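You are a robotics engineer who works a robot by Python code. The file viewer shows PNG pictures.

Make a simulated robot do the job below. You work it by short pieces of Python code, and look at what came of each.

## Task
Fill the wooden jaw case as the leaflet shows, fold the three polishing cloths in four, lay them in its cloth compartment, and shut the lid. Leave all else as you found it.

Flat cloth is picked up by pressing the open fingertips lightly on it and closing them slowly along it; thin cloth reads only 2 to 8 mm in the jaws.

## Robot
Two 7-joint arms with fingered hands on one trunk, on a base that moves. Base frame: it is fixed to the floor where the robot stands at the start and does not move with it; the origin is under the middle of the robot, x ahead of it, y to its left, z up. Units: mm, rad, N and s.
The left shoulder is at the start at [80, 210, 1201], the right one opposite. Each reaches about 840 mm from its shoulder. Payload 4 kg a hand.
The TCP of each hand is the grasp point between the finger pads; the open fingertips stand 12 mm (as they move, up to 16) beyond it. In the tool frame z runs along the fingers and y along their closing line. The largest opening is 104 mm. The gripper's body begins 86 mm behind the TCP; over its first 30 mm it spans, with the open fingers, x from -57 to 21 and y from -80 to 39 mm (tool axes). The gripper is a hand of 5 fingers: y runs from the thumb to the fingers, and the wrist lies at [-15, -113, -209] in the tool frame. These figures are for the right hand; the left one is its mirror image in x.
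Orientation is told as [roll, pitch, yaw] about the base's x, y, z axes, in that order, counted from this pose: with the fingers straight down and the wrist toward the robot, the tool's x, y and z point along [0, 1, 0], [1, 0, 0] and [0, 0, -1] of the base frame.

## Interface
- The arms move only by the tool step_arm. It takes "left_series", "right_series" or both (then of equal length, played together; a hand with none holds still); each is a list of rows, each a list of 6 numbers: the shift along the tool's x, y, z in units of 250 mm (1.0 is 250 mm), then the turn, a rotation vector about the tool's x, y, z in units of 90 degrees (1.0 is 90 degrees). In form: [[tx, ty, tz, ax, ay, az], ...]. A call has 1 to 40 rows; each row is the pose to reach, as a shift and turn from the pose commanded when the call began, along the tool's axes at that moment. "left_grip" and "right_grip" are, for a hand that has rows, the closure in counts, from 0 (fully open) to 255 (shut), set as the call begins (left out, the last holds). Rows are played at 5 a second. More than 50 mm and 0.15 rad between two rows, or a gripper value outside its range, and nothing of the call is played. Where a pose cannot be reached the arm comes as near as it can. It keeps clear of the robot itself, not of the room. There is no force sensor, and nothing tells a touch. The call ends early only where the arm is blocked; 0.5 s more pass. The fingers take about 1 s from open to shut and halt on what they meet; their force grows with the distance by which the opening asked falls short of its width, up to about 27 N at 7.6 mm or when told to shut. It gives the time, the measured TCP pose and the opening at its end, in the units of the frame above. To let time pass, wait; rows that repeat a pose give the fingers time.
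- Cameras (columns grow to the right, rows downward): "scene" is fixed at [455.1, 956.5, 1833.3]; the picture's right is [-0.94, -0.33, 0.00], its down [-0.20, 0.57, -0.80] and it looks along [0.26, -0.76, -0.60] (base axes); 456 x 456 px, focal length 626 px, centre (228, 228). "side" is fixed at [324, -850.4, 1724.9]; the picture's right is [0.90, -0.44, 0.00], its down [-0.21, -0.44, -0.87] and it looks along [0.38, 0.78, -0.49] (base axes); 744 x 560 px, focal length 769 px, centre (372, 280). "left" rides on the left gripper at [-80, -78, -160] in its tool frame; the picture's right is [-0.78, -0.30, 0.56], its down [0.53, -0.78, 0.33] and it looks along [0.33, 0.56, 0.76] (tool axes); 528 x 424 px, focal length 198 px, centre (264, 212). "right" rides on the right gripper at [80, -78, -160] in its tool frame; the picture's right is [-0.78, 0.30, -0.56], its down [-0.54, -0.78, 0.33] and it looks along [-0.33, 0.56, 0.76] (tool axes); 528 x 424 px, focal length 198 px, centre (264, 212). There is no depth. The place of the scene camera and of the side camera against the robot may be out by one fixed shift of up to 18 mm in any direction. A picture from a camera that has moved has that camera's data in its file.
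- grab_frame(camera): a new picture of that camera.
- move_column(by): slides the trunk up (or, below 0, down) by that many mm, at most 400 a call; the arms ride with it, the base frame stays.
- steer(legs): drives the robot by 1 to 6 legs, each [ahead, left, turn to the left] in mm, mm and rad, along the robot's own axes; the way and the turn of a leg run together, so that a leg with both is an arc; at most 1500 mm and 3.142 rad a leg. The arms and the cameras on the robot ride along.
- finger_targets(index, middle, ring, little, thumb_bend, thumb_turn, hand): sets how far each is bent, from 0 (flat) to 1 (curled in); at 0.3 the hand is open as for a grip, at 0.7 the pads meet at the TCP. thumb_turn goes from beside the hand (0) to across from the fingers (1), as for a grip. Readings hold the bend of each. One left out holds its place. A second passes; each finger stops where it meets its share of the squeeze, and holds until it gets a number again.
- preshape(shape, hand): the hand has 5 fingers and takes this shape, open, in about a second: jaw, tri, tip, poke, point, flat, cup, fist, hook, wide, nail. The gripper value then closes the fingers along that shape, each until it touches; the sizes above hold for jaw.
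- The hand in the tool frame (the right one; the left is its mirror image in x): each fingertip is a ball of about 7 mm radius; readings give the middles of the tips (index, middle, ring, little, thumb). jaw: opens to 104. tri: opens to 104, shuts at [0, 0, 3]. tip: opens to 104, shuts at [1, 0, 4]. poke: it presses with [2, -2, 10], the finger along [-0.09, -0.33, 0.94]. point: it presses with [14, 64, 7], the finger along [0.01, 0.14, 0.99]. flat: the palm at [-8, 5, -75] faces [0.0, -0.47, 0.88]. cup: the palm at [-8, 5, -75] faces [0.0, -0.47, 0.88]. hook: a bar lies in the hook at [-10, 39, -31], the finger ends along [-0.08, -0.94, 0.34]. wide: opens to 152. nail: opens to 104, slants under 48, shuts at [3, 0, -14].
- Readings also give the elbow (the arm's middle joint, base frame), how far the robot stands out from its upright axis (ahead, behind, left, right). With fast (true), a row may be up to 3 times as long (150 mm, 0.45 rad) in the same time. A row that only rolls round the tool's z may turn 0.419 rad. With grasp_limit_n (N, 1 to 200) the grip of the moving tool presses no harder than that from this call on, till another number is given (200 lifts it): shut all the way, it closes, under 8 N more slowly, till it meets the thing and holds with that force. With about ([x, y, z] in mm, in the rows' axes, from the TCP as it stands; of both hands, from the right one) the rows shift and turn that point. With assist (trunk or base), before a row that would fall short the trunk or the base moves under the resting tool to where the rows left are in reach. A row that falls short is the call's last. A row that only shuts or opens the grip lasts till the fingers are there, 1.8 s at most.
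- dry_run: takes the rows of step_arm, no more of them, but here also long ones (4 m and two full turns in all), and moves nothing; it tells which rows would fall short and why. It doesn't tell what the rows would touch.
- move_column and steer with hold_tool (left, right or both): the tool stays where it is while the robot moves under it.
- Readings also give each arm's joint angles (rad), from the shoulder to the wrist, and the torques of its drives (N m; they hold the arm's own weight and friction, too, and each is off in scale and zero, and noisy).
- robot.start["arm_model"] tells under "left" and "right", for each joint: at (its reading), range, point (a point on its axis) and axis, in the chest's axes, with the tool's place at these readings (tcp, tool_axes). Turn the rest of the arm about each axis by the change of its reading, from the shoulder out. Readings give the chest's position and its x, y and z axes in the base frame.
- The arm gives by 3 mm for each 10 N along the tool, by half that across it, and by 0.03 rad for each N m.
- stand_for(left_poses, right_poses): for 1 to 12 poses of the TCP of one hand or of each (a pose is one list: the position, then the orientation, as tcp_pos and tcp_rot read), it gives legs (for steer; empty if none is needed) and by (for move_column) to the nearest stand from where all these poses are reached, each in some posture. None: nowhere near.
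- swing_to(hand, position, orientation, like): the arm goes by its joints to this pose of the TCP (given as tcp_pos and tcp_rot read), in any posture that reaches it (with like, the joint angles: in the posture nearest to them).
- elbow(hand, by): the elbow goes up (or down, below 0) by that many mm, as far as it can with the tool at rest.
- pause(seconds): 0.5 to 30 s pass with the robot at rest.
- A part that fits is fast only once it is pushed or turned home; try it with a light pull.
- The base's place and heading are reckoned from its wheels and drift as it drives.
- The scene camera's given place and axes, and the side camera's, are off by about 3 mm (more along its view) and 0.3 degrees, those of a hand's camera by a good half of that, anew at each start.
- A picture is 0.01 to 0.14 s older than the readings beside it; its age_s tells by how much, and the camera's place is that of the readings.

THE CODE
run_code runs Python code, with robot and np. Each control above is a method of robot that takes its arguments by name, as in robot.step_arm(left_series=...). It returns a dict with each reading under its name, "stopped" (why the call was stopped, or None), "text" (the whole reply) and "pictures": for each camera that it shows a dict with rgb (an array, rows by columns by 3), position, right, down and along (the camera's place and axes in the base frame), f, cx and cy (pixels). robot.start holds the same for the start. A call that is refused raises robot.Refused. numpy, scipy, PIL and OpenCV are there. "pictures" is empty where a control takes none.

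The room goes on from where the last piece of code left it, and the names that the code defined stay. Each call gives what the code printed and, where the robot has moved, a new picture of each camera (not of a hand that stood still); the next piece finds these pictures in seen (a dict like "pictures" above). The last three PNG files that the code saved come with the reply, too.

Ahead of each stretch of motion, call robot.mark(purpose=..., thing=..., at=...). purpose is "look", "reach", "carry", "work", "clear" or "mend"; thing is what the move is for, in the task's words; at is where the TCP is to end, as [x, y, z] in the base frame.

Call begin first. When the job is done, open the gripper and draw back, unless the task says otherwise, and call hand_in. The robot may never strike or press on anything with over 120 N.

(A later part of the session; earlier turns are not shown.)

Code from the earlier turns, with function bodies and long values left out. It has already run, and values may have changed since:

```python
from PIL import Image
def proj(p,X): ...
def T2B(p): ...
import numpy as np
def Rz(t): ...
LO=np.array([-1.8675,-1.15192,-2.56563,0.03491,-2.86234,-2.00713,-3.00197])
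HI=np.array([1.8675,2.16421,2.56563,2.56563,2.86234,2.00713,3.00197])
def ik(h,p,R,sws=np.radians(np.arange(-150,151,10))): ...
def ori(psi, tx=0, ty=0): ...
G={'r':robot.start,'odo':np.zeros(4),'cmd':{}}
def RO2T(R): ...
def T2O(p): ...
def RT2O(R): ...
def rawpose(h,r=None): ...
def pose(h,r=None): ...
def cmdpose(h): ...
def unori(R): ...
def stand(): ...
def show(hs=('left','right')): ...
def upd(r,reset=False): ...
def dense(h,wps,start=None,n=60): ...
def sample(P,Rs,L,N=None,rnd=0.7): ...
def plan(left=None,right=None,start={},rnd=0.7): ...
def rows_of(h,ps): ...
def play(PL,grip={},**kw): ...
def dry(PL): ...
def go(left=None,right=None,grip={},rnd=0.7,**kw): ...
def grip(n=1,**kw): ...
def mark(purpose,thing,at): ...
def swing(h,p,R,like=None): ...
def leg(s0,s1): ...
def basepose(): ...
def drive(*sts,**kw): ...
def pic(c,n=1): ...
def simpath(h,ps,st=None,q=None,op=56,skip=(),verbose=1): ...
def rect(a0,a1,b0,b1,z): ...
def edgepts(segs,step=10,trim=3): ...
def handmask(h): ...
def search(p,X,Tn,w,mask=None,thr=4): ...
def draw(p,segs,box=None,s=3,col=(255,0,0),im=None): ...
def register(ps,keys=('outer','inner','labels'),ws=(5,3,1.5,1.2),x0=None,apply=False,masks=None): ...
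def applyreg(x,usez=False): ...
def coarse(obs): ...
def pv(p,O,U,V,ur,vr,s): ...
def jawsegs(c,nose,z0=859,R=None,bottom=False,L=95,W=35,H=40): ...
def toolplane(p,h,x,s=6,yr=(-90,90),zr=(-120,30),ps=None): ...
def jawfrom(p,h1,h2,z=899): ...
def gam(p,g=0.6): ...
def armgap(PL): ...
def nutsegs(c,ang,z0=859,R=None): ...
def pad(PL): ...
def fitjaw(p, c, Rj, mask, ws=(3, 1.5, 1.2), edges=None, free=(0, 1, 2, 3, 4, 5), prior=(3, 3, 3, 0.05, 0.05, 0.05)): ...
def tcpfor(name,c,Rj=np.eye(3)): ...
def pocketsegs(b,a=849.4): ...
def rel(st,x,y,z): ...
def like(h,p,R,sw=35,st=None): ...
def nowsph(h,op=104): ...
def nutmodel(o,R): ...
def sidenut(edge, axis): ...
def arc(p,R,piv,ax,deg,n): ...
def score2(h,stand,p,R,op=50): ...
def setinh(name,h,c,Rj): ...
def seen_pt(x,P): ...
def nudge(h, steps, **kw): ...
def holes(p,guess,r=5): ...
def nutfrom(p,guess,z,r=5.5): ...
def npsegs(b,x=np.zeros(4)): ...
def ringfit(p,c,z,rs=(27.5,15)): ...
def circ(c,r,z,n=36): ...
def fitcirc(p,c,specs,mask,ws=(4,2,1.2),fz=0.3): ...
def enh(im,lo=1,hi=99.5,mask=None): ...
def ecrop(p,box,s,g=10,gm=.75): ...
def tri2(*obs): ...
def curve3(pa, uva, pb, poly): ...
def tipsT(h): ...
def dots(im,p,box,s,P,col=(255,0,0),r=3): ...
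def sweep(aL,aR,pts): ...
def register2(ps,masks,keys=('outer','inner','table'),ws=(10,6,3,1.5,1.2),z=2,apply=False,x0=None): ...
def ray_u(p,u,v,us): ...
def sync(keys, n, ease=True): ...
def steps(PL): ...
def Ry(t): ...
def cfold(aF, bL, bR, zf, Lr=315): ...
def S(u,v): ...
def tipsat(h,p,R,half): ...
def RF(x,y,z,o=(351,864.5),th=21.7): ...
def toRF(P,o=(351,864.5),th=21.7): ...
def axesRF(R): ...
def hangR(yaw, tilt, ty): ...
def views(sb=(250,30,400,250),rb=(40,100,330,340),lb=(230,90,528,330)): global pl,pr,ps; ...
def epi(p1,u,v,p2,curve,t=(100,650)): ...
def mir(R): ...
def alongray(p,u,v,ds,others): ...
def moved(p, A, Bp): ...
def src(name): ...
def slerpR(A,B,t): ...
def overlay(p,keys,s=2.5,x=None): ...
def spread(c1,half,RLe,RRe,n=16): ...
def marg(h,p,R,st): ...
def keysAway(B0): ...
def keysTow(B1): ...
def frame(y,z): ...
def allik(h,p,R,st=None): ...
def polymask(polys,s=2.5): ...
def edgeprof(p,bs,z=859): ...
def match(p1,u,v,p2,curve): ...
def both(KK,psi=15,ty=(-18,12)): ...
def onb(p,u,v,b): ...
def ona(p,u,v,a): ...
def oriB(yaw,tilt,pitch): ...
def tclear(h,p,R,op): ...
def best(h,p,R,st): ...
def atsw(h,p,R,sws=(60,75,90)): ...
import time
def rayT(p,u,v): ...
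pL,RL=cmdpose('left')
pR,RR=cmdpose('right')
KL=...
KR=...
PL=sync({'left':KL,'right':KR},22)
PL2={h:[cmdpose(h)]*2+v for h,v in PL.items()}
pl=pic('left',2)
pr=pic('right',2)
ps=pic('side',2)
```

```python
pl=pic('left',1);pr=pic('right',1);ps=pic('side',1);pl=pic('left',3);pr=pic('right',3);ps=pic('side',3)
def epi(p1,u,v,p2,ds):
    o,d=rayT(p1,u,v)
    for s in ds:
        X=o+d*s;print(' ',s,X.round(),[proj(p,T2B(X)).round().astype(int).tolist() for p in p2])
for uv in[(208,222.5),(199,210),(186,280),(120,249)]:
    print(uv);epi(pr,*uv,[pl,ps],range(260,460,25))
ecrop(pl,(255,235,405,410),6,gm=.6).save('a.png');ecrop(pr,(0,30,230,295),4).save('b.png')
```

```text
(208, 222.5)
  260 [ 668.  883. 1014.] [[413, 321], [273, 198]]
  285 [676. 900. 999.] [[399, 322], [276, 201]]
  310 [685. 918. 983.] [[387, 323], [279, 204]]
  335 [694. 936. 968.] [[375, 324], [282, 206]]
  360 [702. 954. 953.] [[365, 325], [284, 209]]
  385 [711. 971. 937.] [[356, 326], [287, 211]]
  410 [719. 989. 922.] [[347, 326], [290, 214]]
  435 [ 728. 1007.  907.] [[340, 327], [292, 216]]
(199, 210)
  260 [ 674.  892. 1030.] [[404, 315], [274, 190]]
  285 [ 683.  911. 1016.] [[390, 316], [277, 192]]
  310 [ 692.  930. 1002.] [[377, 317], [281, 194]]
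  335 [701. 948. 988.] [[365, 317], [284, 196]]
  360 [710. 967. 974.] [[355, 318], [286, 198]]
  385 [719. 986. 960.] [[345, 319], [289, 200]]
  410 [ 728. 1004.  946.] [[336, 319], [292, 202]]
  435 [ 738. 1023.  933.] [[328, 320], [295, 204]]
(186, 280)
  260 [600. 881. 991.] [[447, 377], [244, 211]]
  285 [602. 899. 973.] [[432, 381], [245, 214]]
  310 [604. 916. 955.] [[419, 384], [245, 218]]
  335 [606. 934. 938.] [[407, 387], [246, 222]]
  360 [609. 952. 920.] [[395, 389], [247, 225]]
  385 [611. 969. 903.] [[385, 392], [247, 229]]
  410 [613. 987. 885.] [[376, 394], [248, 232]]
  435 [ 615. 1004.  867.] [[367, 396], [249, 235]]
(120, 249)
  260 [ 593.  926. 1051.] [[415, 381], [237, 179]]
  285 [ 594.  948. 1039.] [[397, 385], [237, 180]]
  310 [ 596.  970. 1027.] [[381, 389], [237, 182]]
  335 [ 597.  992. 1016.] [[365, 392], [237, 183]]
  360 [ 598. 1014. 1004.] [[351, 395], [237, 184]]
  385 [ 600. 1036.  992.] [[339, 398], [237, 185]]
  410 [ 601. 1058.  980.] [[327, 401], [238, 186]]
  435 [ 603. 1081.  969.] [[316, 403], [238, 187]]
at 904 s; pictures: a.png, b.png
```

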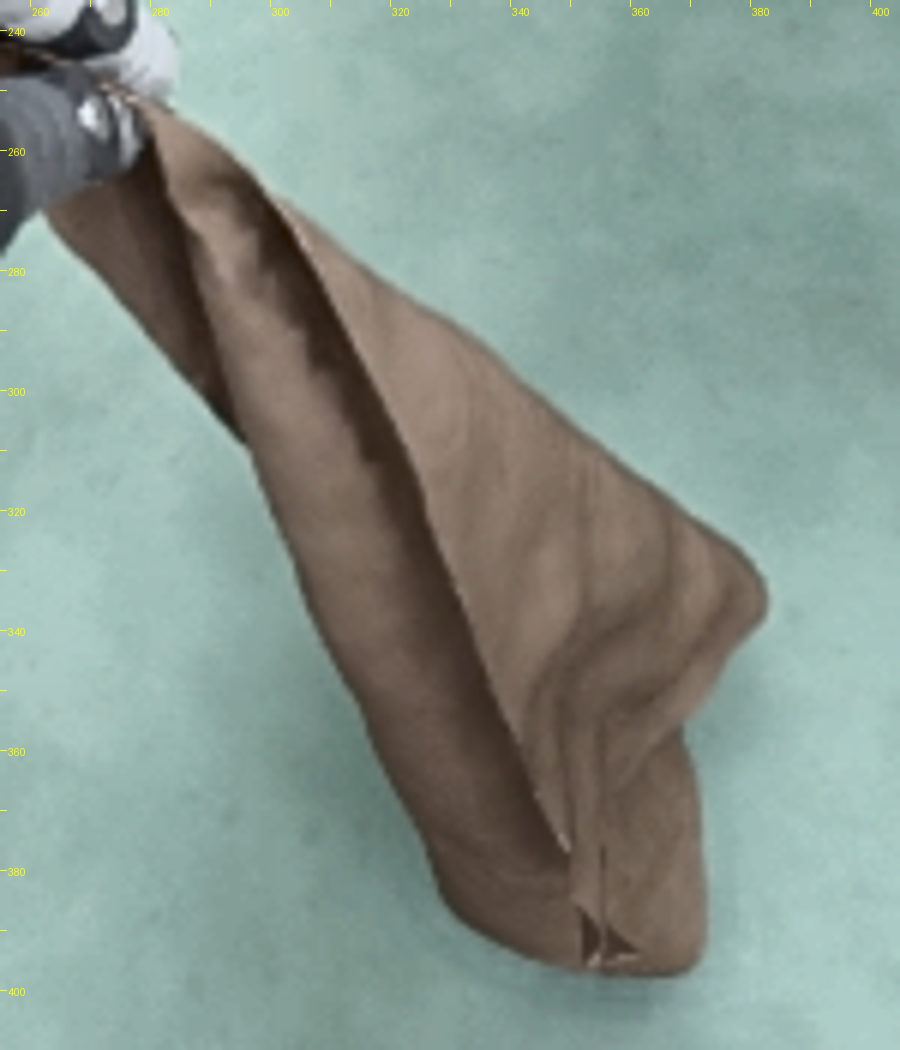

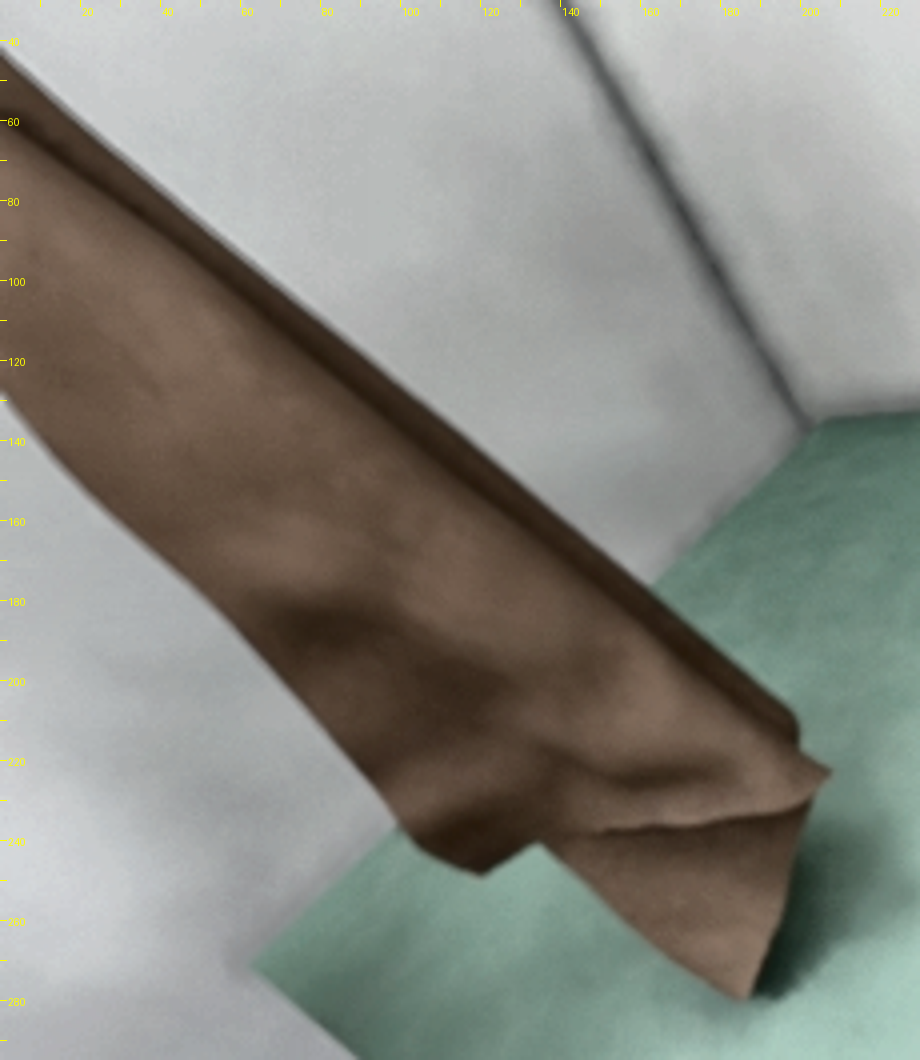

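```python
A=tri2((pl,352,395),(pr,120,249))
for u,v in[(300,268),(315,292),(325,312),(335,340),(345,367),(349,377),(352,387)]:
    print((u,v),match(pl,u,v,pr,[(0,128),(15,146),(45,172),(60,188),(93,226),(100,237),(106,243),(120,249)]))
for u,v in[(383,335),(376,342),(368,355),(358,364),(362,393)]:
    print('bottom hem',(u,v),match(pl,u,v,pr,[(120,249),(134,240),(150,238),(175,236),(198,232),(208,222.5)]))
def bestall(h,p,R,st=None):
    st=st or stand();Rs=Rz(np.radians(st[2]));o=np.array([st[0],st[1],st[3]]);so=ik(h,Rs.T@(np.array(p,float)-o),Rs.T@R,np.radians(np.arange(-10,101,10)))
    so=[s for s in so if s[2][1]>.1 and s[2][2]<0.3 and s[2][5]<0]
    if not so:return -1,None,None
    s=max(so,key=lambda s:s[0]);return round(float(s[0]),2),round(np.degrees(s[1])),s[2].round(2)
print(LO,HI)
for b in[900,1000,1100]:
  for psi in[40,60,75,90]:
    print(b,psi,[(ty,tx,bestall('left',(680,b,1300),ori(psi,tx,ty))[:2]) for ty in(-12,-30,-45) for tx in(-20,0)])
```

```text
[ 598.6 1013.5 1004.5] miss [0.2, 0.2]
(300, 268) ('min', np.float64(72.5), array([ 657., 1003., 1194.]))
(315, 292) ('min', np.float64(42.3), array([ 644.,  995., 1183.]))
(325, 312) ('min', np.float64(19.8), array([ 634.,  991., 1177.]))
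(335, 340) [array([ 621.,  992., 1159.])]
(345, 367) [array([ 611.,  999., 1094.])]
(349, 377) [array([ 606., 1001., 1071.])]
(352, 387) [array([ 600., 1004., 1048.])]
bottom hem (383, 335) [array([671., 933., 975.])]
bottom hem (376, 342) [array([664., 949., 974.])]
bottom hem (368, 355) [array([646., 970., 984.])]
bottom hem (358, 364) [array([637., 991., 987.])]
bottom hem (362, 393) [array([ 597.,  998., 1013.])]
[-1.867 -1.152 -2.566  0.035 -2.862 -2.007 -3.002] [1.867 2.164 2.566 2.566 2.862 2.007 3.002]
900 40 [(-12, -20, (0.13, -10)), (-12, 0, (0.03, 90)), (-30, -20, (0.2, -10)), (-30, 0, (0.14, 80)), (-45, -20, (0.28, -10)), (-45, 0, (0.3, 80))]
900 60 [(-12, -20, (0.03, -10)), (-12, 0, (-1, None)), (-30, -20, (0.14, -10)), (-30, 0, (0.03, 100)), (-45, -20, (0.26, -10)), (-45, 0, (0.08, 100))]
900 75 [(-12, -20, (-1, None)), (-12, 0, (-1, None)), (-30, -20, (0.03, -10)), (-30, 0, (-1, None)), (-45, -20, (0.15, -10)), (-45, 0, (0.08, -10))]
900 90 [(-12, -20, (-1, None)), (-12, 0, (-1, None)), (-30, -20, (-1, None)), (-30, 0, (-1, None)), (-45, -20, (-0.01, -10)), (-45, 0, (0.02, -10))]
1000 40 [(-12, -20, (0.1, -10)), (-12, 0, (0.08, 90)), (-30, -20, (0.13, 90)), (-30, 0, (0.23, 80)), (-45, -20, (0.25, 90)), (-45, 0, (0.38, 70))]
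1000 60 [(-12, -20, (0.07, -10)), (-12, 0, (-0.01, 100)), (-30, -20, (0.16, -10)), (-30, 0, (0.07, 90)), (-45, -20, (0.26, -10)), (-45, 0, (0.19, 90))]
1000 75 [(-12, -20, (-0.02, -10)), (-12, 0, (-1, None)), (-30, -20, (0.1, -10)), (-30, 0, (-1, None)), (-45, -20, (0.22, -10)), (-45, 0, (0.06, 100))]
1000 90 [(-12, -20, (-1, None)), (-12, 0, (-1, None)), (-30, -20, (-0.02, -10)), (-30, 0, (-1, None)), (-45, -20, (0.11, -10)), (-45, 0, (0.04, -10))]
1100 40 [(-12, -20, (0.16, 90)), (-12, 0, (0.14, 80)), (-30, -20, (0.26, 80)), (-30, 0, (0.31, 70)), (-45, -20, (0.37, 80)), (-45, 0, (0.46, 60))]
1100 60 [(-12, -20, (0.1, -10)), (-12, 0, (0.01, 90)), (-30, -20, (0.14, -10)), (-30, 0, (0.13, 80)), (-45, -20, (0.21, -10)), (-45, 0, (0.3, 80))]
1100 75 [(-12, -20, (0.06, -10)), (-12, 0, (-1, None)), (-30, -20, (0.15, -10)), (-30, 0, (0.02, 100)), (-45, -20, (0.25, -10)), (-45, 0, (0.15, 90))]
1100 90 [(-12, -20, (-1, None)), (-12, 0, (-1, None)), (-30, -20, (0.08, -10)), (-30, 0, (-1, None)), (-45, -20, (0.2, -10)), (-45, 0, (0.04, -10))]
at 904 s; pictures: none, as the robot has not moved
```

```python
for b in[750,850,950]:
  for psi in[-50,-65,-80,-95]:
    print('R',b,psi,[(ty,tx,bestall('right',(620,b,1030),ori(psi,tx,ty))[:2]) for ty in(25,45,65) for tx in(-20,10)])
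for b in[750,820,900]:
  for psi in[15,30,45]:
    print('L',b,psi,[(ty,tx,bestall('left',(660,b,1300),ori(psi,tx,ty))[:2]) for ty in(-15,-30,-45) for tx in(-20,0)])
```

```text
R 750 -50 [(25, -20, (0.29, 0)), (25, 10, (0.5, 90)), (45, -20, (0.53, 0)), (45, 10, (0.44, 40)), (65, -20, (0.52, 10)), (65, 10, (0.39, 10))]
R 750 -65 [(25, -20, (0.12, 0)), (25, 10, (0.4, 100)), (45, -20, (0.31, 0)), (45, 10, (0.35, 0)), (65, -20, (0.52, 0)), (65, 10, (0.39, 10))]
R 750 -80 [(25, -20, (0.07, -10)), (25, 10, (0.16, 100)), (45, -20, (0.11, 0)), (45, 10, (0.24, 0)), (65, -20, (0.26, 0)), (65, 10, (0.49, 0))]
R 750 -95 [(25, -20, (-1, None)), (25, 10, (0.0, 90)), (45, -20, (0.03, -10)), (45, 10, (0.1, 0)), (65, -20, (0.04, 0)), (65, 10, (0.42, 0))]
R 850 -50 [(25, -20, (0.32, -10)), (25, 10, (0.44, 100)), (45, -20, (0.4, 0)), (45, 10, (0.43, 70)), (65, -20, (0.62, 0)), (65, 10, (0.5, 0))]
R 850 -65 [(25, -20, (0.15, -10)), (25, 10, (0.29, 100)), (45, -20, (0.2, 0)), (45, 10, (0.31, 0)), (65, -20, (0.36, 0)), (65, 10, (0.57, 0))]
R 850 -80 [(25, -20, (-1, None)), (25, 10, (0.08, 90)), (45, -20, (0.11, -10)), (45, 10, (0.18, 0)), (65, -20, (0.24, -10)), (65, 10, (0.51, 0))]
R 850 -95 [(25, -20, (-1, None)), (25, 10, (-1, None)), (45, -20, (-1, None)), (45, 10, (0.15, -10)), (65, -20, (0.01, -10)), (65, 10, (0.29, 0))]
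R 950 -50 [(25, -20, (0.27, -10)), (25, 10, (0.45, 100)), (45, -20, (0.44, -10)), (45, 10, (0.43, 0)), (65, -20, (0.51, 0)), (65, 10, (0.72, 0))]
R 950 -65 [(25, -20, (0.09, -10)), (25, 10, (0.27, 100)), (45, -20, (0.23, -10)), (45, 10, (0.4, -10)), (65, -20, (0.37, -10)), (65, 10, (0.65, 0))]
R 950 -80 [(25, -20, (-1, None)), (25, 10, (0.09, 100)), (45, -20, (0.03, -10)), (45, 10, (0.27, -10)), (65, -20, (0.12, -10)), (65, 10, (0.43, 0))]
R 950 -95 [(25, -20, (-1, None)), (25, 10, (-1, None)), (45, -20, (-1, None)), (45, 10, (0.12, -10)), (65, -20, (-1, None)), (65, 10, (0.32, -10))]
L 750 15 [(-15, -20, (0.25, -10)), (-15, 0, (0.17, 80)), (-30, -20, (0.29, -10)), (-30, 0, (0.28, 70)), (-45, -20, (0.37, -10)), (-45, 0, (0.4, 70))]
L 750 30 [(-15, -20, (0.21, -10)), (-15, 0, (0.09, 90)), (-30, -20, (0.28, -10)), (-30, 0, (0.18, 80)), (-45, -20, (0.38, -10)), (-45, 0, (0.3, 80))]
L 750 45 [(-15, -20, (0.11, -10)), (-15, 0, (0.04, 100)), (-30, -20, (0.2, -10)), (-30, 0, (0.09, 90)), (-45, -20, (0.32, -10)), (-45, 0, (0.19, 90))]
L 820 15 [(-15, -20, (0.17, 90)), (-15, 0, (0.17, 80)), (-30, -20, (0.22, 80)), (-30, 0, (0.29, 70)), (-45, -20, (0.37, 80)), (-45, 0, (0.42, 60))]
L 820 30 [(-15, -20, (0.17, -10)), (-15, 0, (0.09, 90)), (-30, -20, (0.22, -10)), (-30, 0, (0.18, 80)), (-45, -20, (0.31, -10)), (-45, 0, (0.3, 80))]
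L 820 45 [(-15, -20, (0.1, -10)), (-15, 0, (0.01, 100)), (-30, -20, (0.19, -10)), (-30, 0, (0.08, 90)), (-45, -20, (0.3, -10)), (-45, 0, (0.19, 90))]
L 900 15 [(-15, -20, (0.17, 90)), (-15, 0, (0.17, 80)), (-30, -20, (0.3, 80)), (-30, 0, (0.32, 70)), (-45, -20, (0.38, 70)), (-45, 0, (0.48, 60))]
L 900 30 [(-15, -20, (0.12, -10)), (-15, 0, (0.08, 90)), (-30, -20, (0.14, -10)), (-30, 0, (0.23, 80)), (-45, -20, (0.23, 90)), (-45, 0, (0.35, 70))]
L 900 45 [(-15, -20, (0.1, -10)), (-15, 0, (-0.01, 100)), (-30, -20, (0.17, -10)), (-30, 0, (0.12, 90)), (-45, -20, (0.26, -10)), (-45, 0, (0.19, 90))]
at 904 s; pictures: none, as the robot has not moved
```

```python
for a,b in[(620,1003),(555,1003),(650,900),(585,900)]:
  print(a,b,[(psi,tx,ty,bestall('right',(a,b,1025),ori(psi,tx,ty))[:2]) for psi in(-75,-85,-95) for tx in(0,10) for ty in(72,)])
def test(pLe,RLe,ppre,Rg,pg,n=24):
    pL,RL=cmdpose('left');pR,RR=cmdpose('right');ppre=np.array(ppre,float)
    KR=[(pR,RR),(pR+(ppre-pR)*[.5,.2,.3],slerpR(RR,Rg,.3)),(pR+(ppre-pR)*[.9,.6,.7],slerpR(RR,Rg,.68)),(ppre,Rg)]
    KL=[(pL+(np.array(pLe)-pL)*t,slerpR(RL,RLe,t)) for t in(0,.33,.67,1)]
    PL=sync({'left':KL,'right':KR},n);steps(PL)
    full={'left':PL['left'],'right':PL['right']+[(ppre+(np.array(pg)-ppre)*t,Rg) for t in(.33,.67,1)]}
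    simpath('left',PL['left'],op=10);simpath('right',full['right'],op=55);print(armgap(full))
    full['left']=full['left']+[full['left'][-1]]*3;dry(full);return PL
PL=test((690,920,1300),ori(12,-20,-13),(585,905,1050),ori(-82,5,73),(648,905,1038))
```

```text
620 1003 [(-75, 0, 72, (0.35, -10)), (-75, 10, 72, (0.43, 0)), (-85, 0, 72, (0.21, -10)), (-85, 10, 72, (0.32, -10)), (-95, 0, 72, (0.04, -10)), (-95, 10, 72, (0.18, -10))]
555 1003 [(-75, 0, 72, (0.36, -10)), (-75, 10, 72, (0.42, 0)), (-85, 0, 72, (0.22, -10)), (-85, 10, 72, (0.33, -10)), (-95, 0, 72, (0.06, -10)), (-95, 10, 72, (0.21, -10))]
650 900 [(-75, 0, 72, (0.5, 0)), (-75, 10, 72, (0.59, 0)), (-85, 0, 72, (0.41, -10)), (-85, 10, 72, (0.47, 0)), (-95, 0, 72, (0.29, -10)), (-95, 10, 72, (0.38, -10))]
585 900 [(-75, 0, 72, (0.41, 0)), (-75, 10, 72, (0.56, 0)), (-85, 0, 72, (0.25, 0)), (-85, 10, 72, (0.4, 0)), (-95, 0, 72, (0.21, -10)), (-95, 10, 72, (0.24, 0))]
left max mm 5.1 max rad 0.011
right max mm 8.5 max rad 0.089
left rows 24 clear (139.4, 'wall2', 35, 0) margin (0.17, 6, 23) end sw 69 [ 0.33  1.78 -0.89  1.55  0.75 -1.84  1.22]
right rows 27 clear (125.0, 'table', 35, 26) margin (0.04, 6, 23) end sw 27 [-0.44  0.64 -0.81  1.48 -0.9  -1.79  2.68]
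[297, 294, 290, 286, 281, 276, 270, 263, 257, 250, 245, 240, 236, 220, 203, 189, 173, 157, 142, 126, 111, 97, 86, 76, 81, 88, 90]
['every row is in reach']
at 904 s; pictures: scene, side
```

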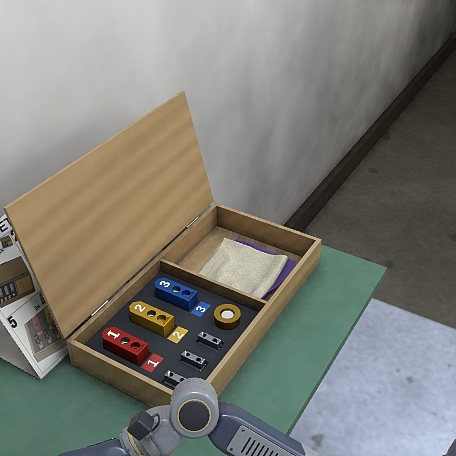

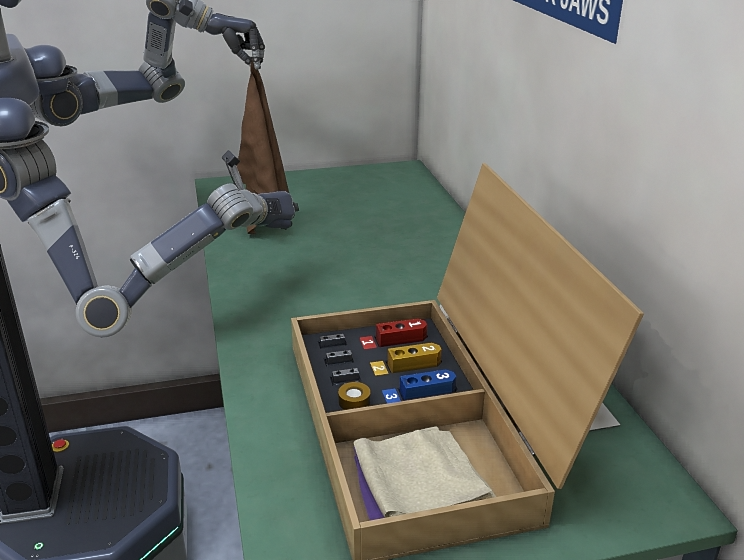

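```python
PL=test((712,908,1300),ori(15,-20,-13),(600,886,1046),ori(-80,8,73),(670,890,1036),n=20)
mark('reach','brown cloth second corner',(600,886,1046))
play(PL,{'right':140});show()
time.sleep(3)
pl=pic('left',2);pr=pic('right',2);ps=pic('side',2)
ecrop(pl,(240,235,430,424),5).save('a.png');ecrop(pr,(120,80,370,330),4).save('b.png');ecrop(ps,(180,30,380,280),4).save('c.png')
```

```text
left max mm 7.3 max rad 0.016
right max mm 8.4 max rad 0.101
left rows 20 clear (132.4, 'wall2', 35, 0) margin (0.16, 6, 19) end sw 66 [ 0.23  1.76 -0.9   1.44  0.63 -1.84  1.19]
right rows 23 clear (128.4, 'table', 35, 22) margin (0.2, 6, 19) end sw 24 [-0.34  0.57 -0.78  1.55 -0.88 -1.61  2.62]
[297, 292, 288, 283, 277, 269, 262, 254, 248, 243, 239, 226, 208, 192, 179, 164, 151, 138, 124, 113, 117, 116, 117]
['every row is in reach']
left joints allow a turn about the tool's z of: [2.443, -0.524] | right joints allow a turn about the tool's z of: [3.665, -3.316]
t 908.5 stopped None stand [ 120.1  862.9   -2.  1221.3]
left [ 711.6  907.9 1300.1] [ 14.8 -20.2 -12.7] open 0.1 tri q [0.243, 1.772, -0.92, 1.44, 0.66, -1.831, 1.211] elb [ 490. 1145. 1271.]
right [ 599.5  884.5 1046.4] [-80.7   8.8  72.8] open 44.6 tri q [-0.297, 0.504, -0.963, 1.754, -0.939, -1.81, 2.592] elb [321. 669. 952.]
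at 910 s; pictures: scene, right, left, side, a.png, b.png, c.png
```

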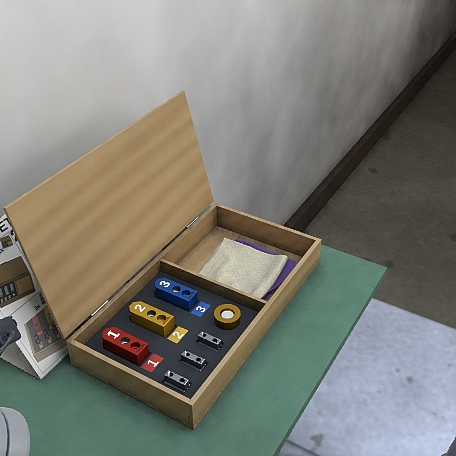

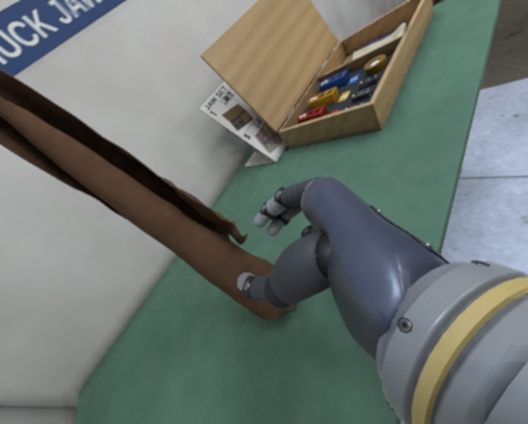

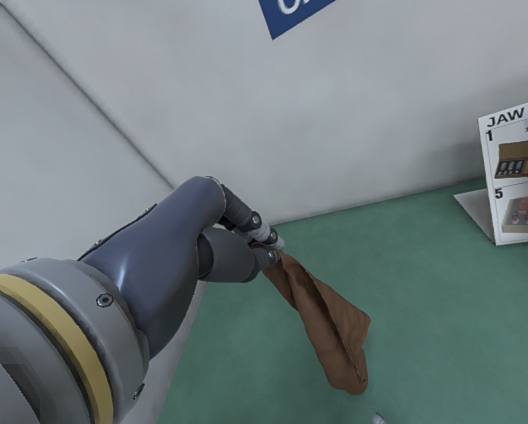

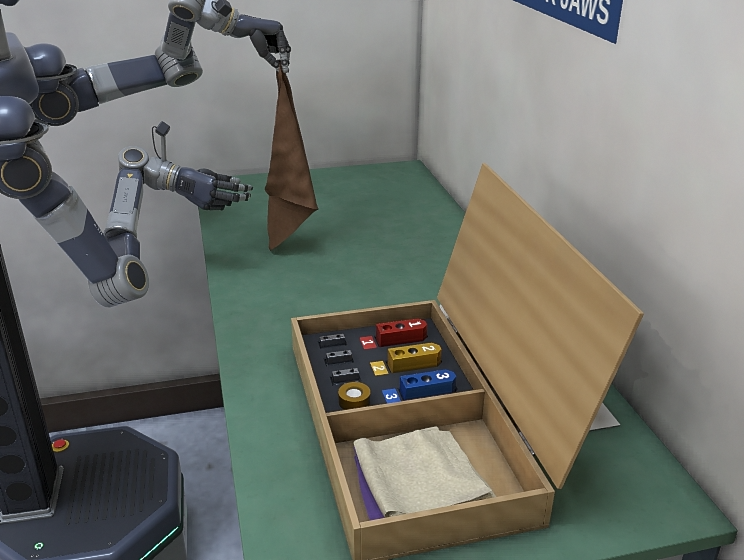

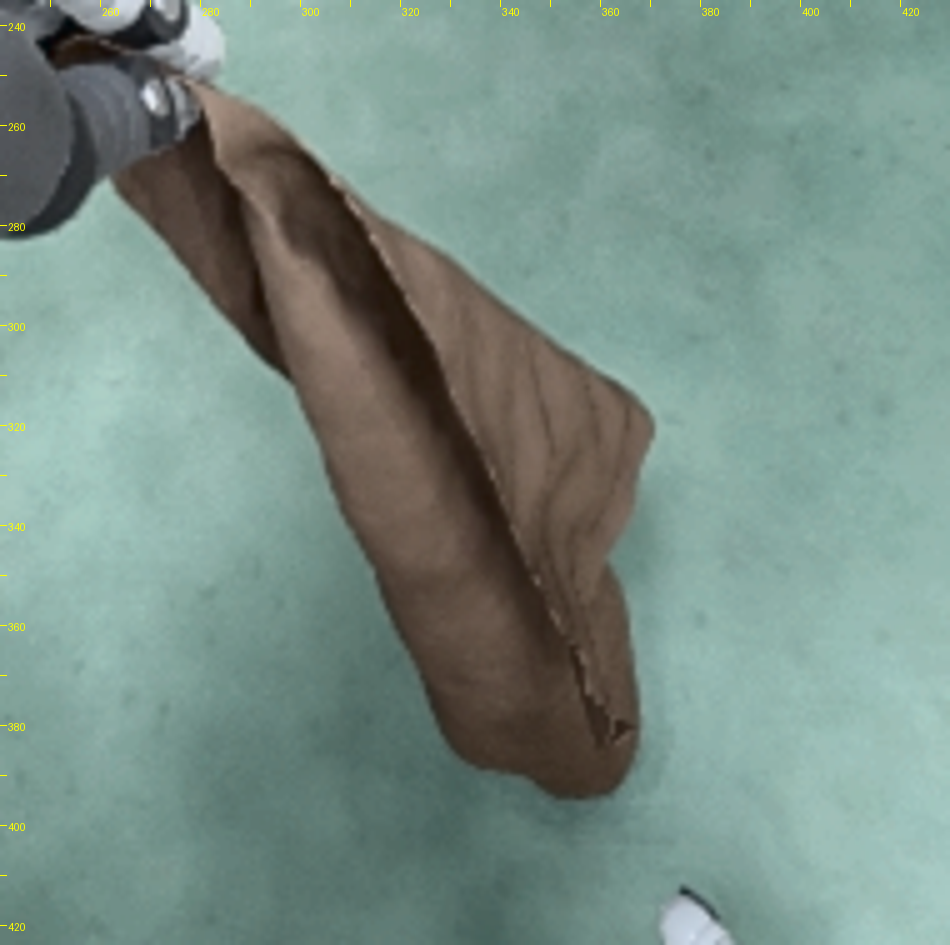

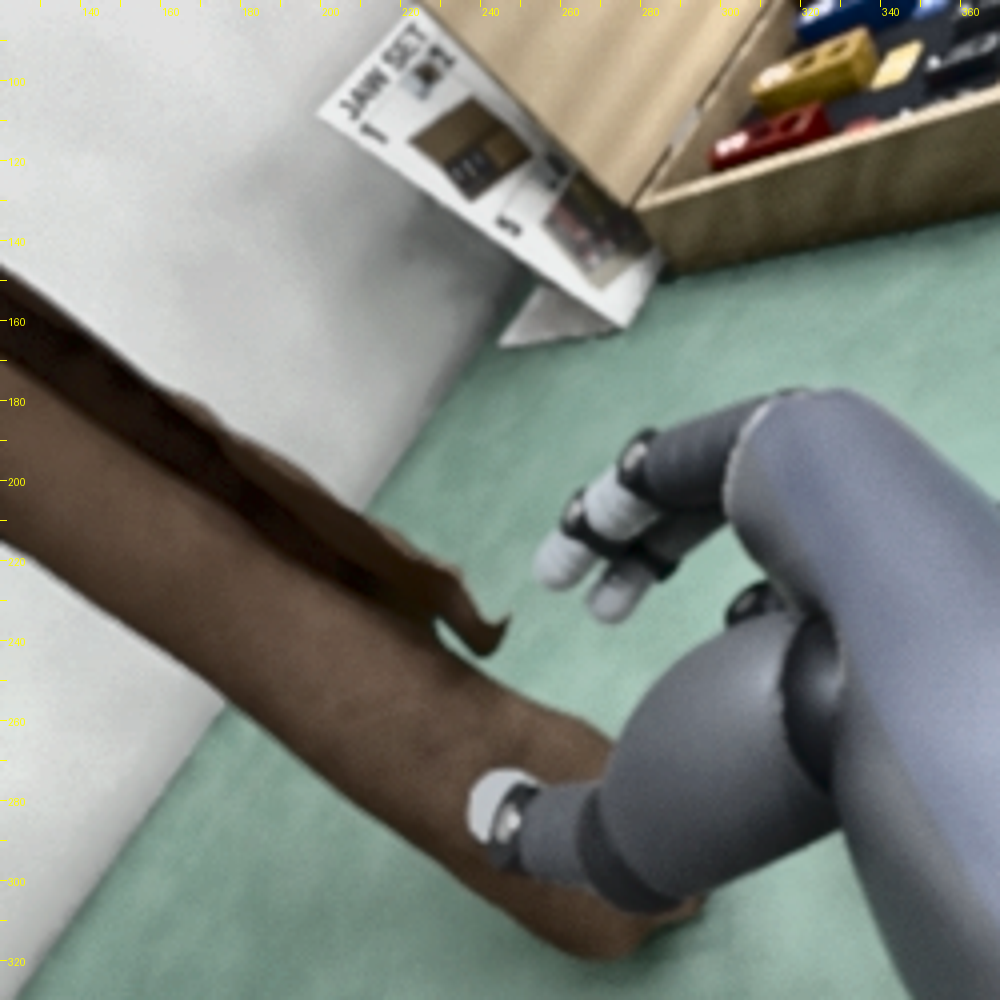

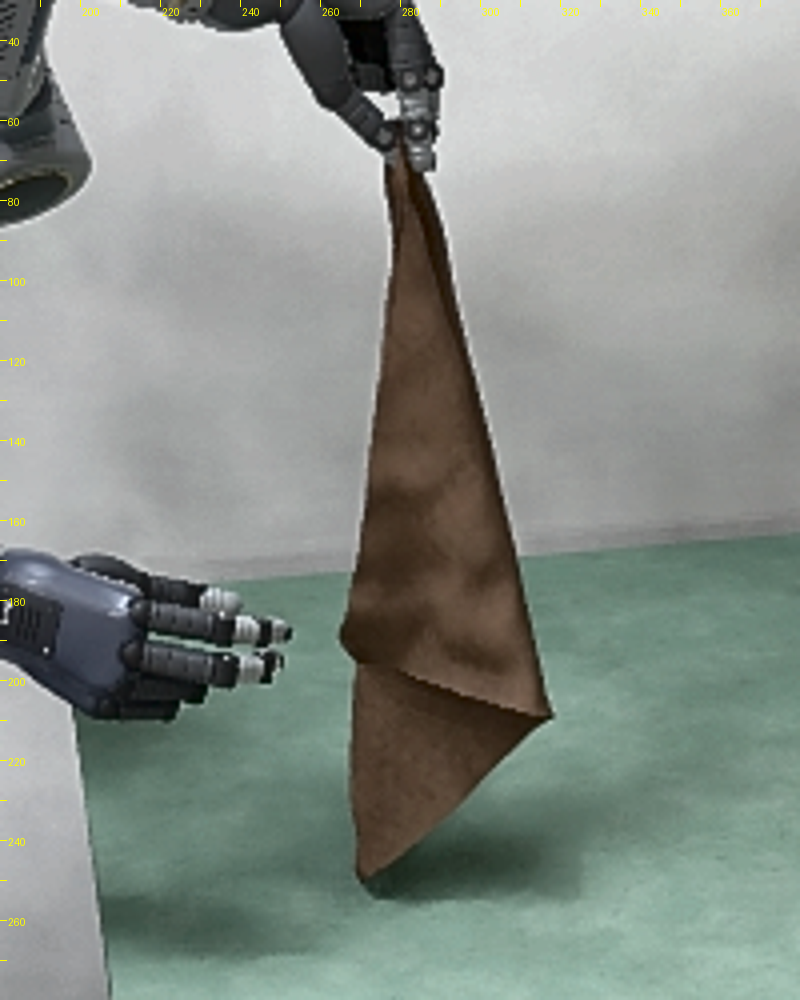

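```python
pl=pic('left',3);pr=pic('right',3);ps=pic('side',3)
ecrop(pl,(320,335,385,400),14,5).save('a.png');ecrop(pr,(170,180,290,300),8,5,.5).save('b.png');ecrop(ps,(250,160,325,225),12,5).save('c.png')
tri2((pl,367,380),(pr,246.5,234));tri2((pl,360,384),(pr,241,244))
tri2((pl,367,380),(pr,246.5,234),(ps,265,188));tri2((pl,360,384),(pr,241,244),(ps,269,195.5));tri2((pl,371,320),(ps,318,209))
hem=[(120,147),(160,177),(175,190),(200,210),(220,228),(241,244)]
for u,v in[(340,333),(347,350),(353,365),(357,375)]:print((u,v),match(pl,u,v,pr,hem))
print(tipsT('right').round())
```

```text
[ 657.2  866.6 1027.9] miss [2.2, 2.2]
[ 651.8  879.3 1030.3] miss [4.5, 4.5]
[ 651.1  868.2 1040.6] miss [6.1, 6.8, 5.7]
[ 656.4  878.8 1024.7] miss [6.0, 5.0, 3.2]
[758.9 842.8 991.7] miss [7.1, 7.1]
(340, 333) [array([ 680.,  873., 1161.])]
(347, 350) [array([ 676.,  876., 1105.])]
(353, 365) [array([ 672.,  880., 1035.])]
(357, 375) ('min', np.float64(4.1), array([ 662.,  880., 1023.]))
[[ 615.  858. 1052.]
 [ 609.  857. 1035.]
 [ 539.  873. 1040.]
 [ 530.  872. 1030.]
 [ 592.  915. 1047.]]
at 910 s; pictures: a.png, b.png, c.png
```

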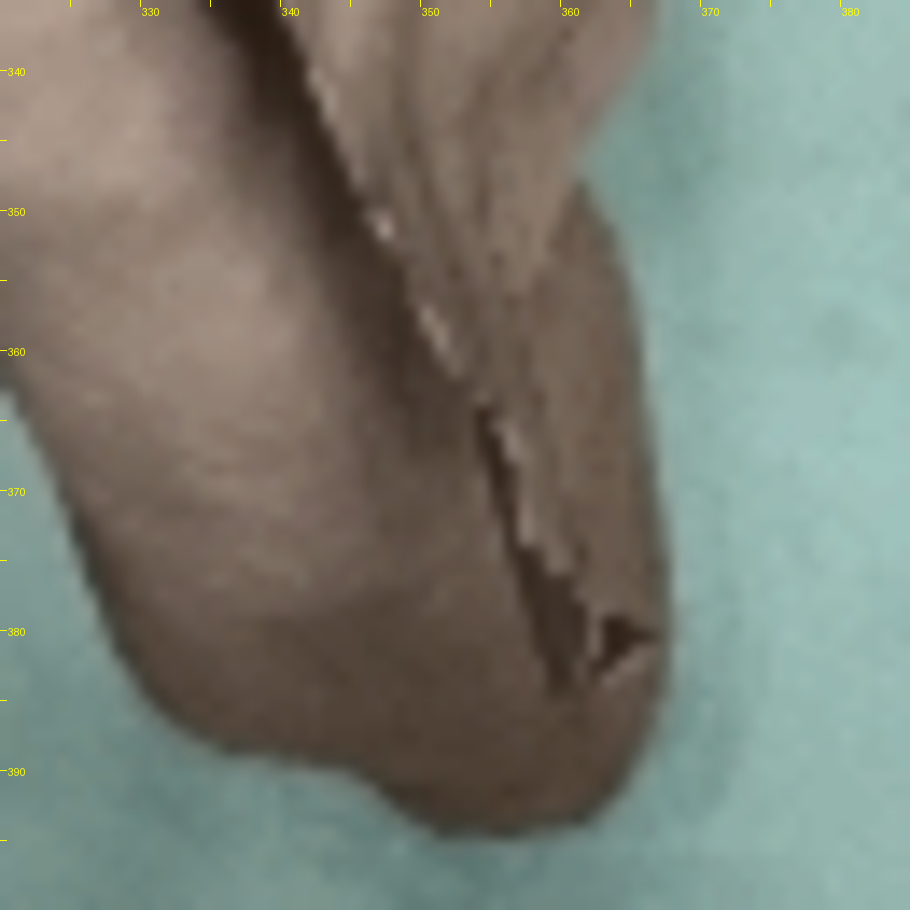

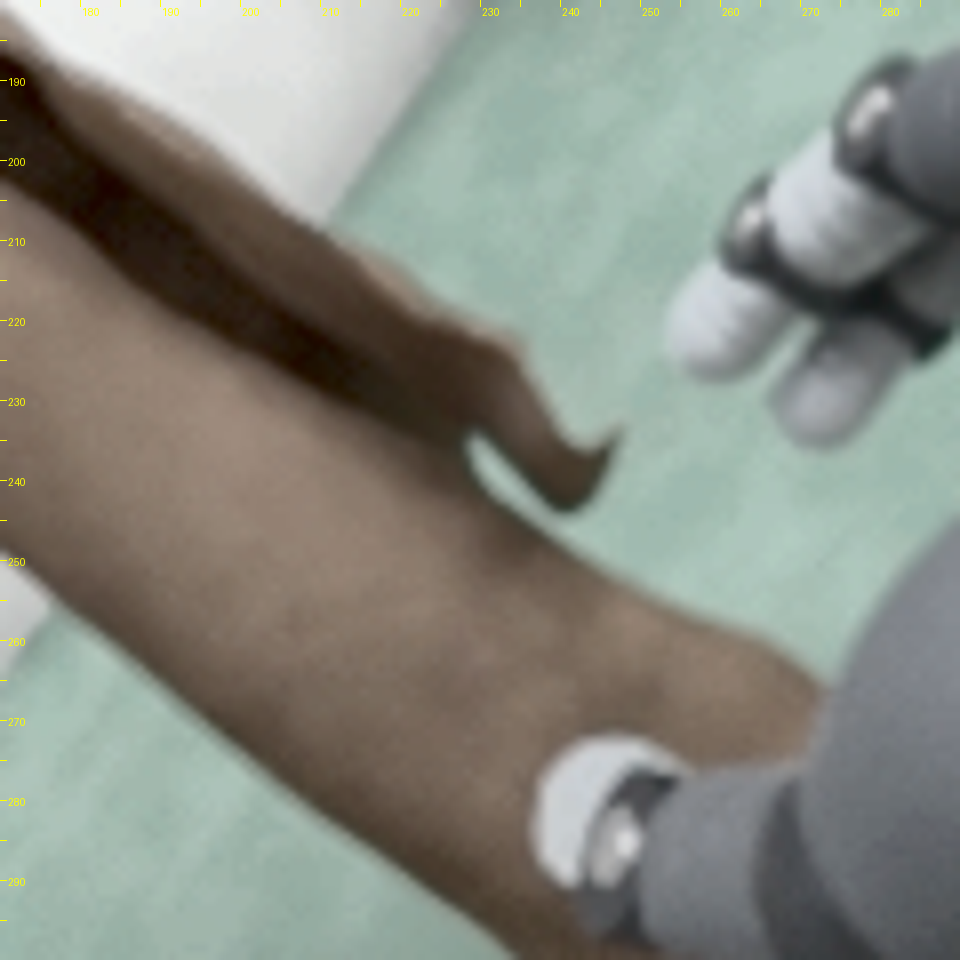

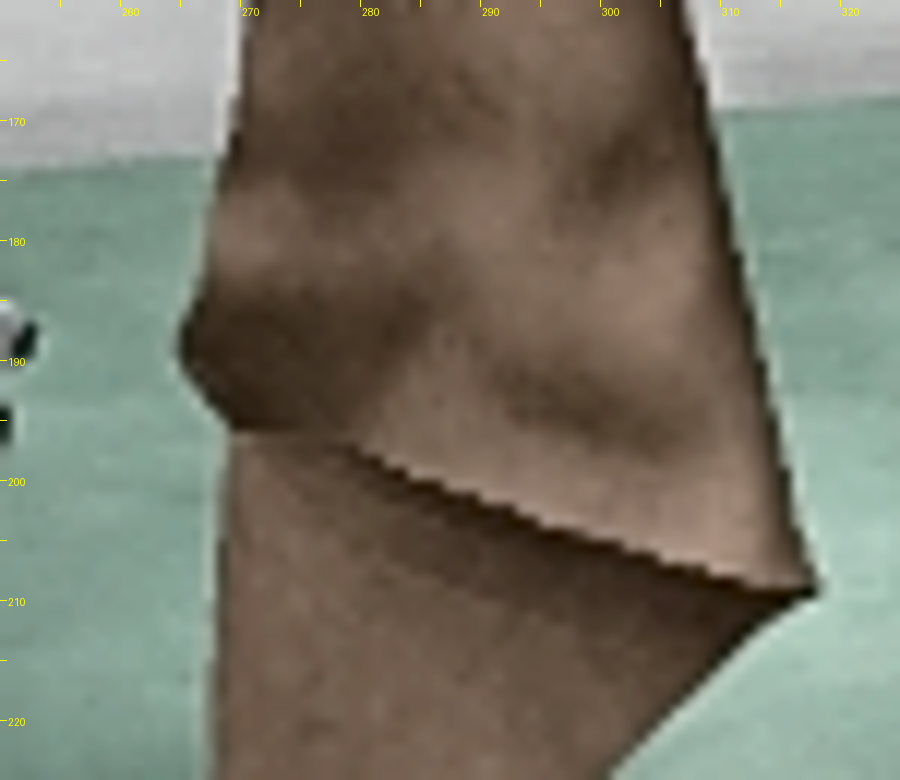

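```python
pg=np.array([676,874,1040.]);Rg=ori(-82,8,73)
PL=plan(right=[(np.array([640,876,1042.]),Rg,.5),(pg,Rg,.3)]);steps(PL);dry(PL)
mark('reach','brown cloth second corner',pg)
play(PL,{'right':158});show(['right'])
pl=pic('left',2);pr=pic('right',2);ps=pic('side',2)
ecrop(pl,(310,320,420,424),8,5).save('a.png');ecrop(pr,(170,160,320,320),6,10,.5).save('b.png');ecrop(ps,(230,150,325,235),10,5).save('c.png')
```

```text
right max mm 17.8 max rad 0.014
['every row is in reach']
right joints allow a turn about the tool's z of: [3.84, -3.491]
t 912.0 stopped None stand [ 120.5  862.9   -2.  1221.3]
right [ 676.1  873.2 1038.8] [-82.8   9.   73. ] open 39.5 tri q [-0.286, 0.581, -0.805, 1.566, -0.871, -1.625, 2.615] elb [341. 674. 962.]
at 913 s; pictures: scene, right, side, a.png, b.png, c.png
```

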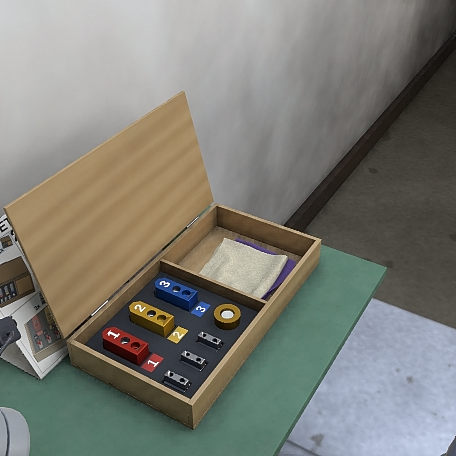

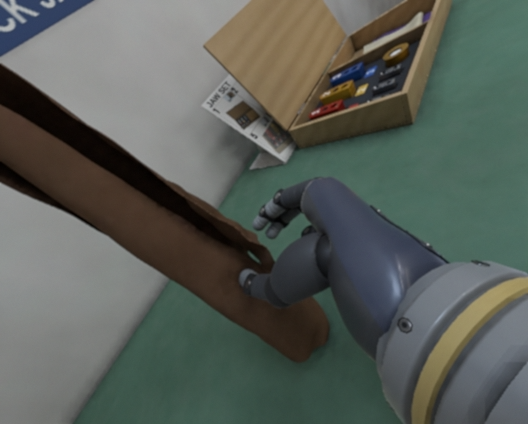

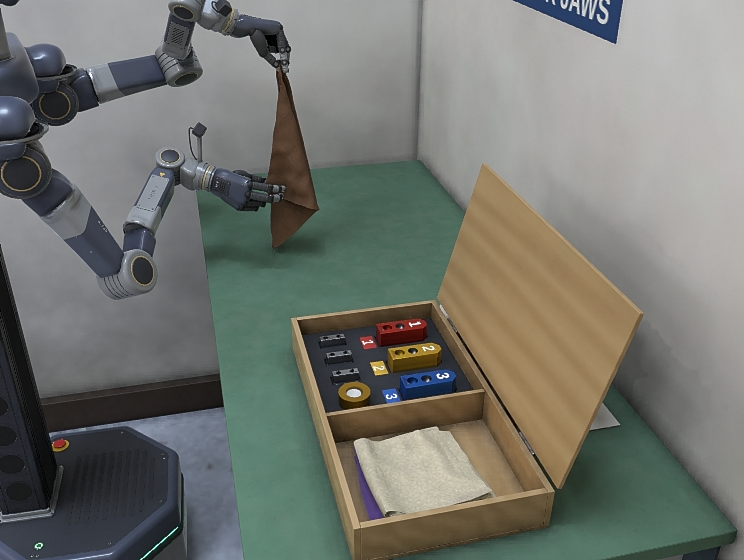

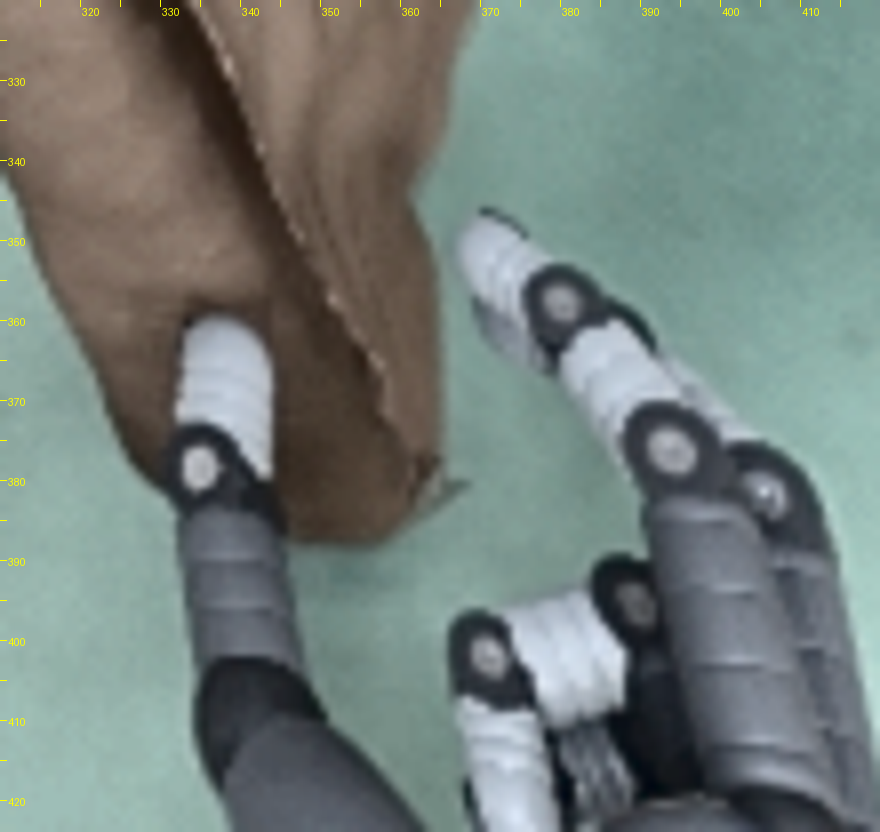

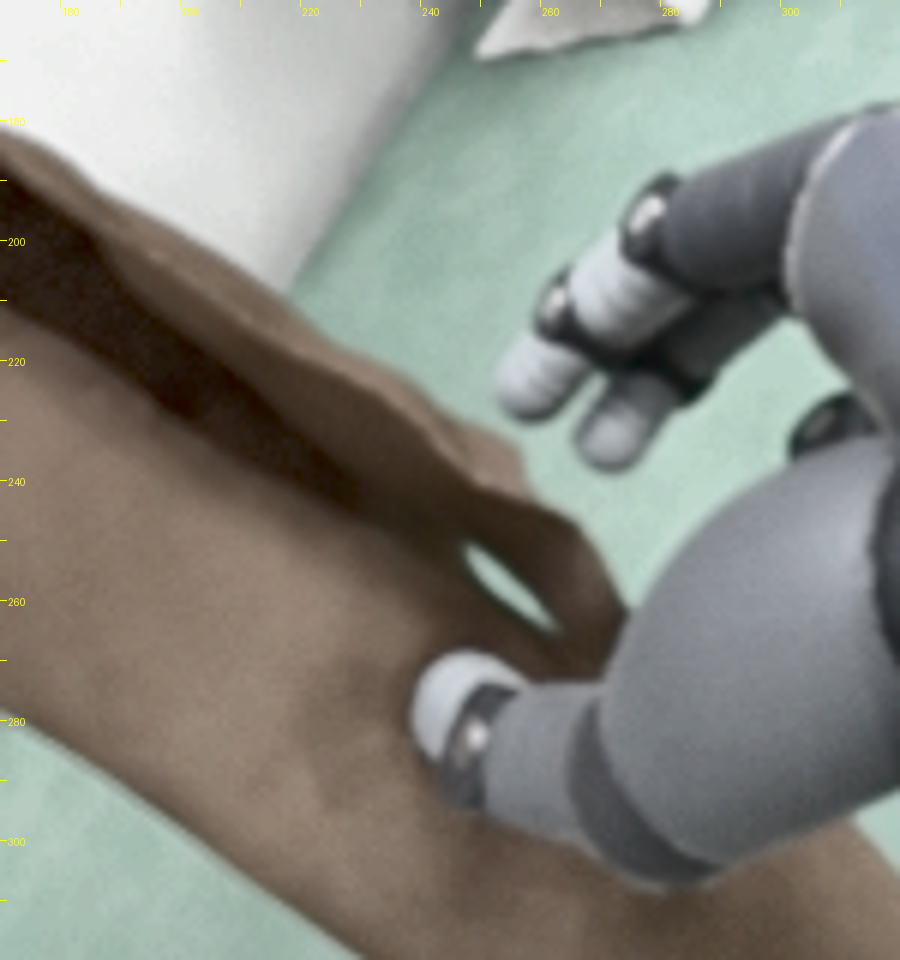

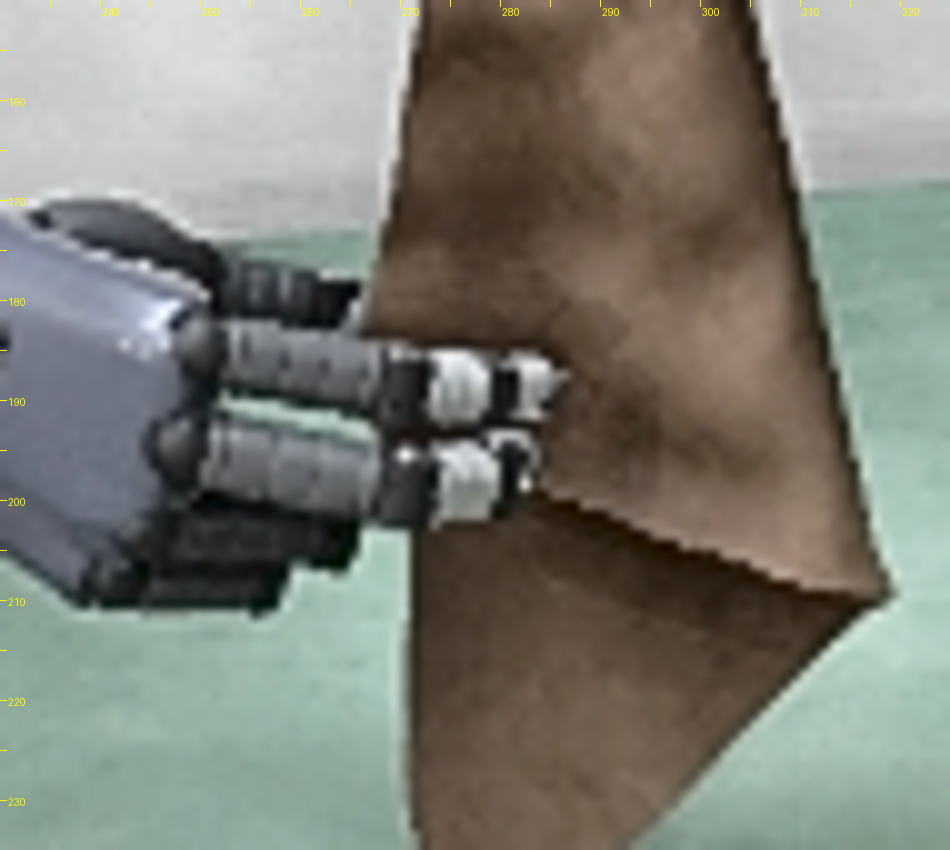

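```python
p0,R0=cmdpose('right');p1=p0+np.array([0,-7,2.])
mark('reach','brown cloth second corner',p1)
play({'right':[(p0+(p1-p0)*t,R0) for t in(.3,.6,.85,1,1,1)]},{'right':255});show(['right'])
pl=pic('left',1);pr=pic('right',1);ps=pic('side',1)
ecrop(pl,(310,320,420,424),8,5).save('a.png');ecrop(pr,(170,160,320,320),6,10,.5).save('b.png');ecrop(ps,(230,150,325,235),10,5).save('c.png')
```

```text
right joints allow a turn about the tool's z of: [3.84, -6.283]
t 914.9 stopped None stand [ 120.4  862.8   -2.  1221.3]
right [ 677.2  867.7 1040.9] [-82.8   9.   73. ] open 0.0 tri q [-0.267, 0.569, -0.805, 1.588, -0.873, -1.616, 2.599] elb [339. 667. 964.]
at 916 s; pictures: scene, right, side, a.png, b.png, c.png
```

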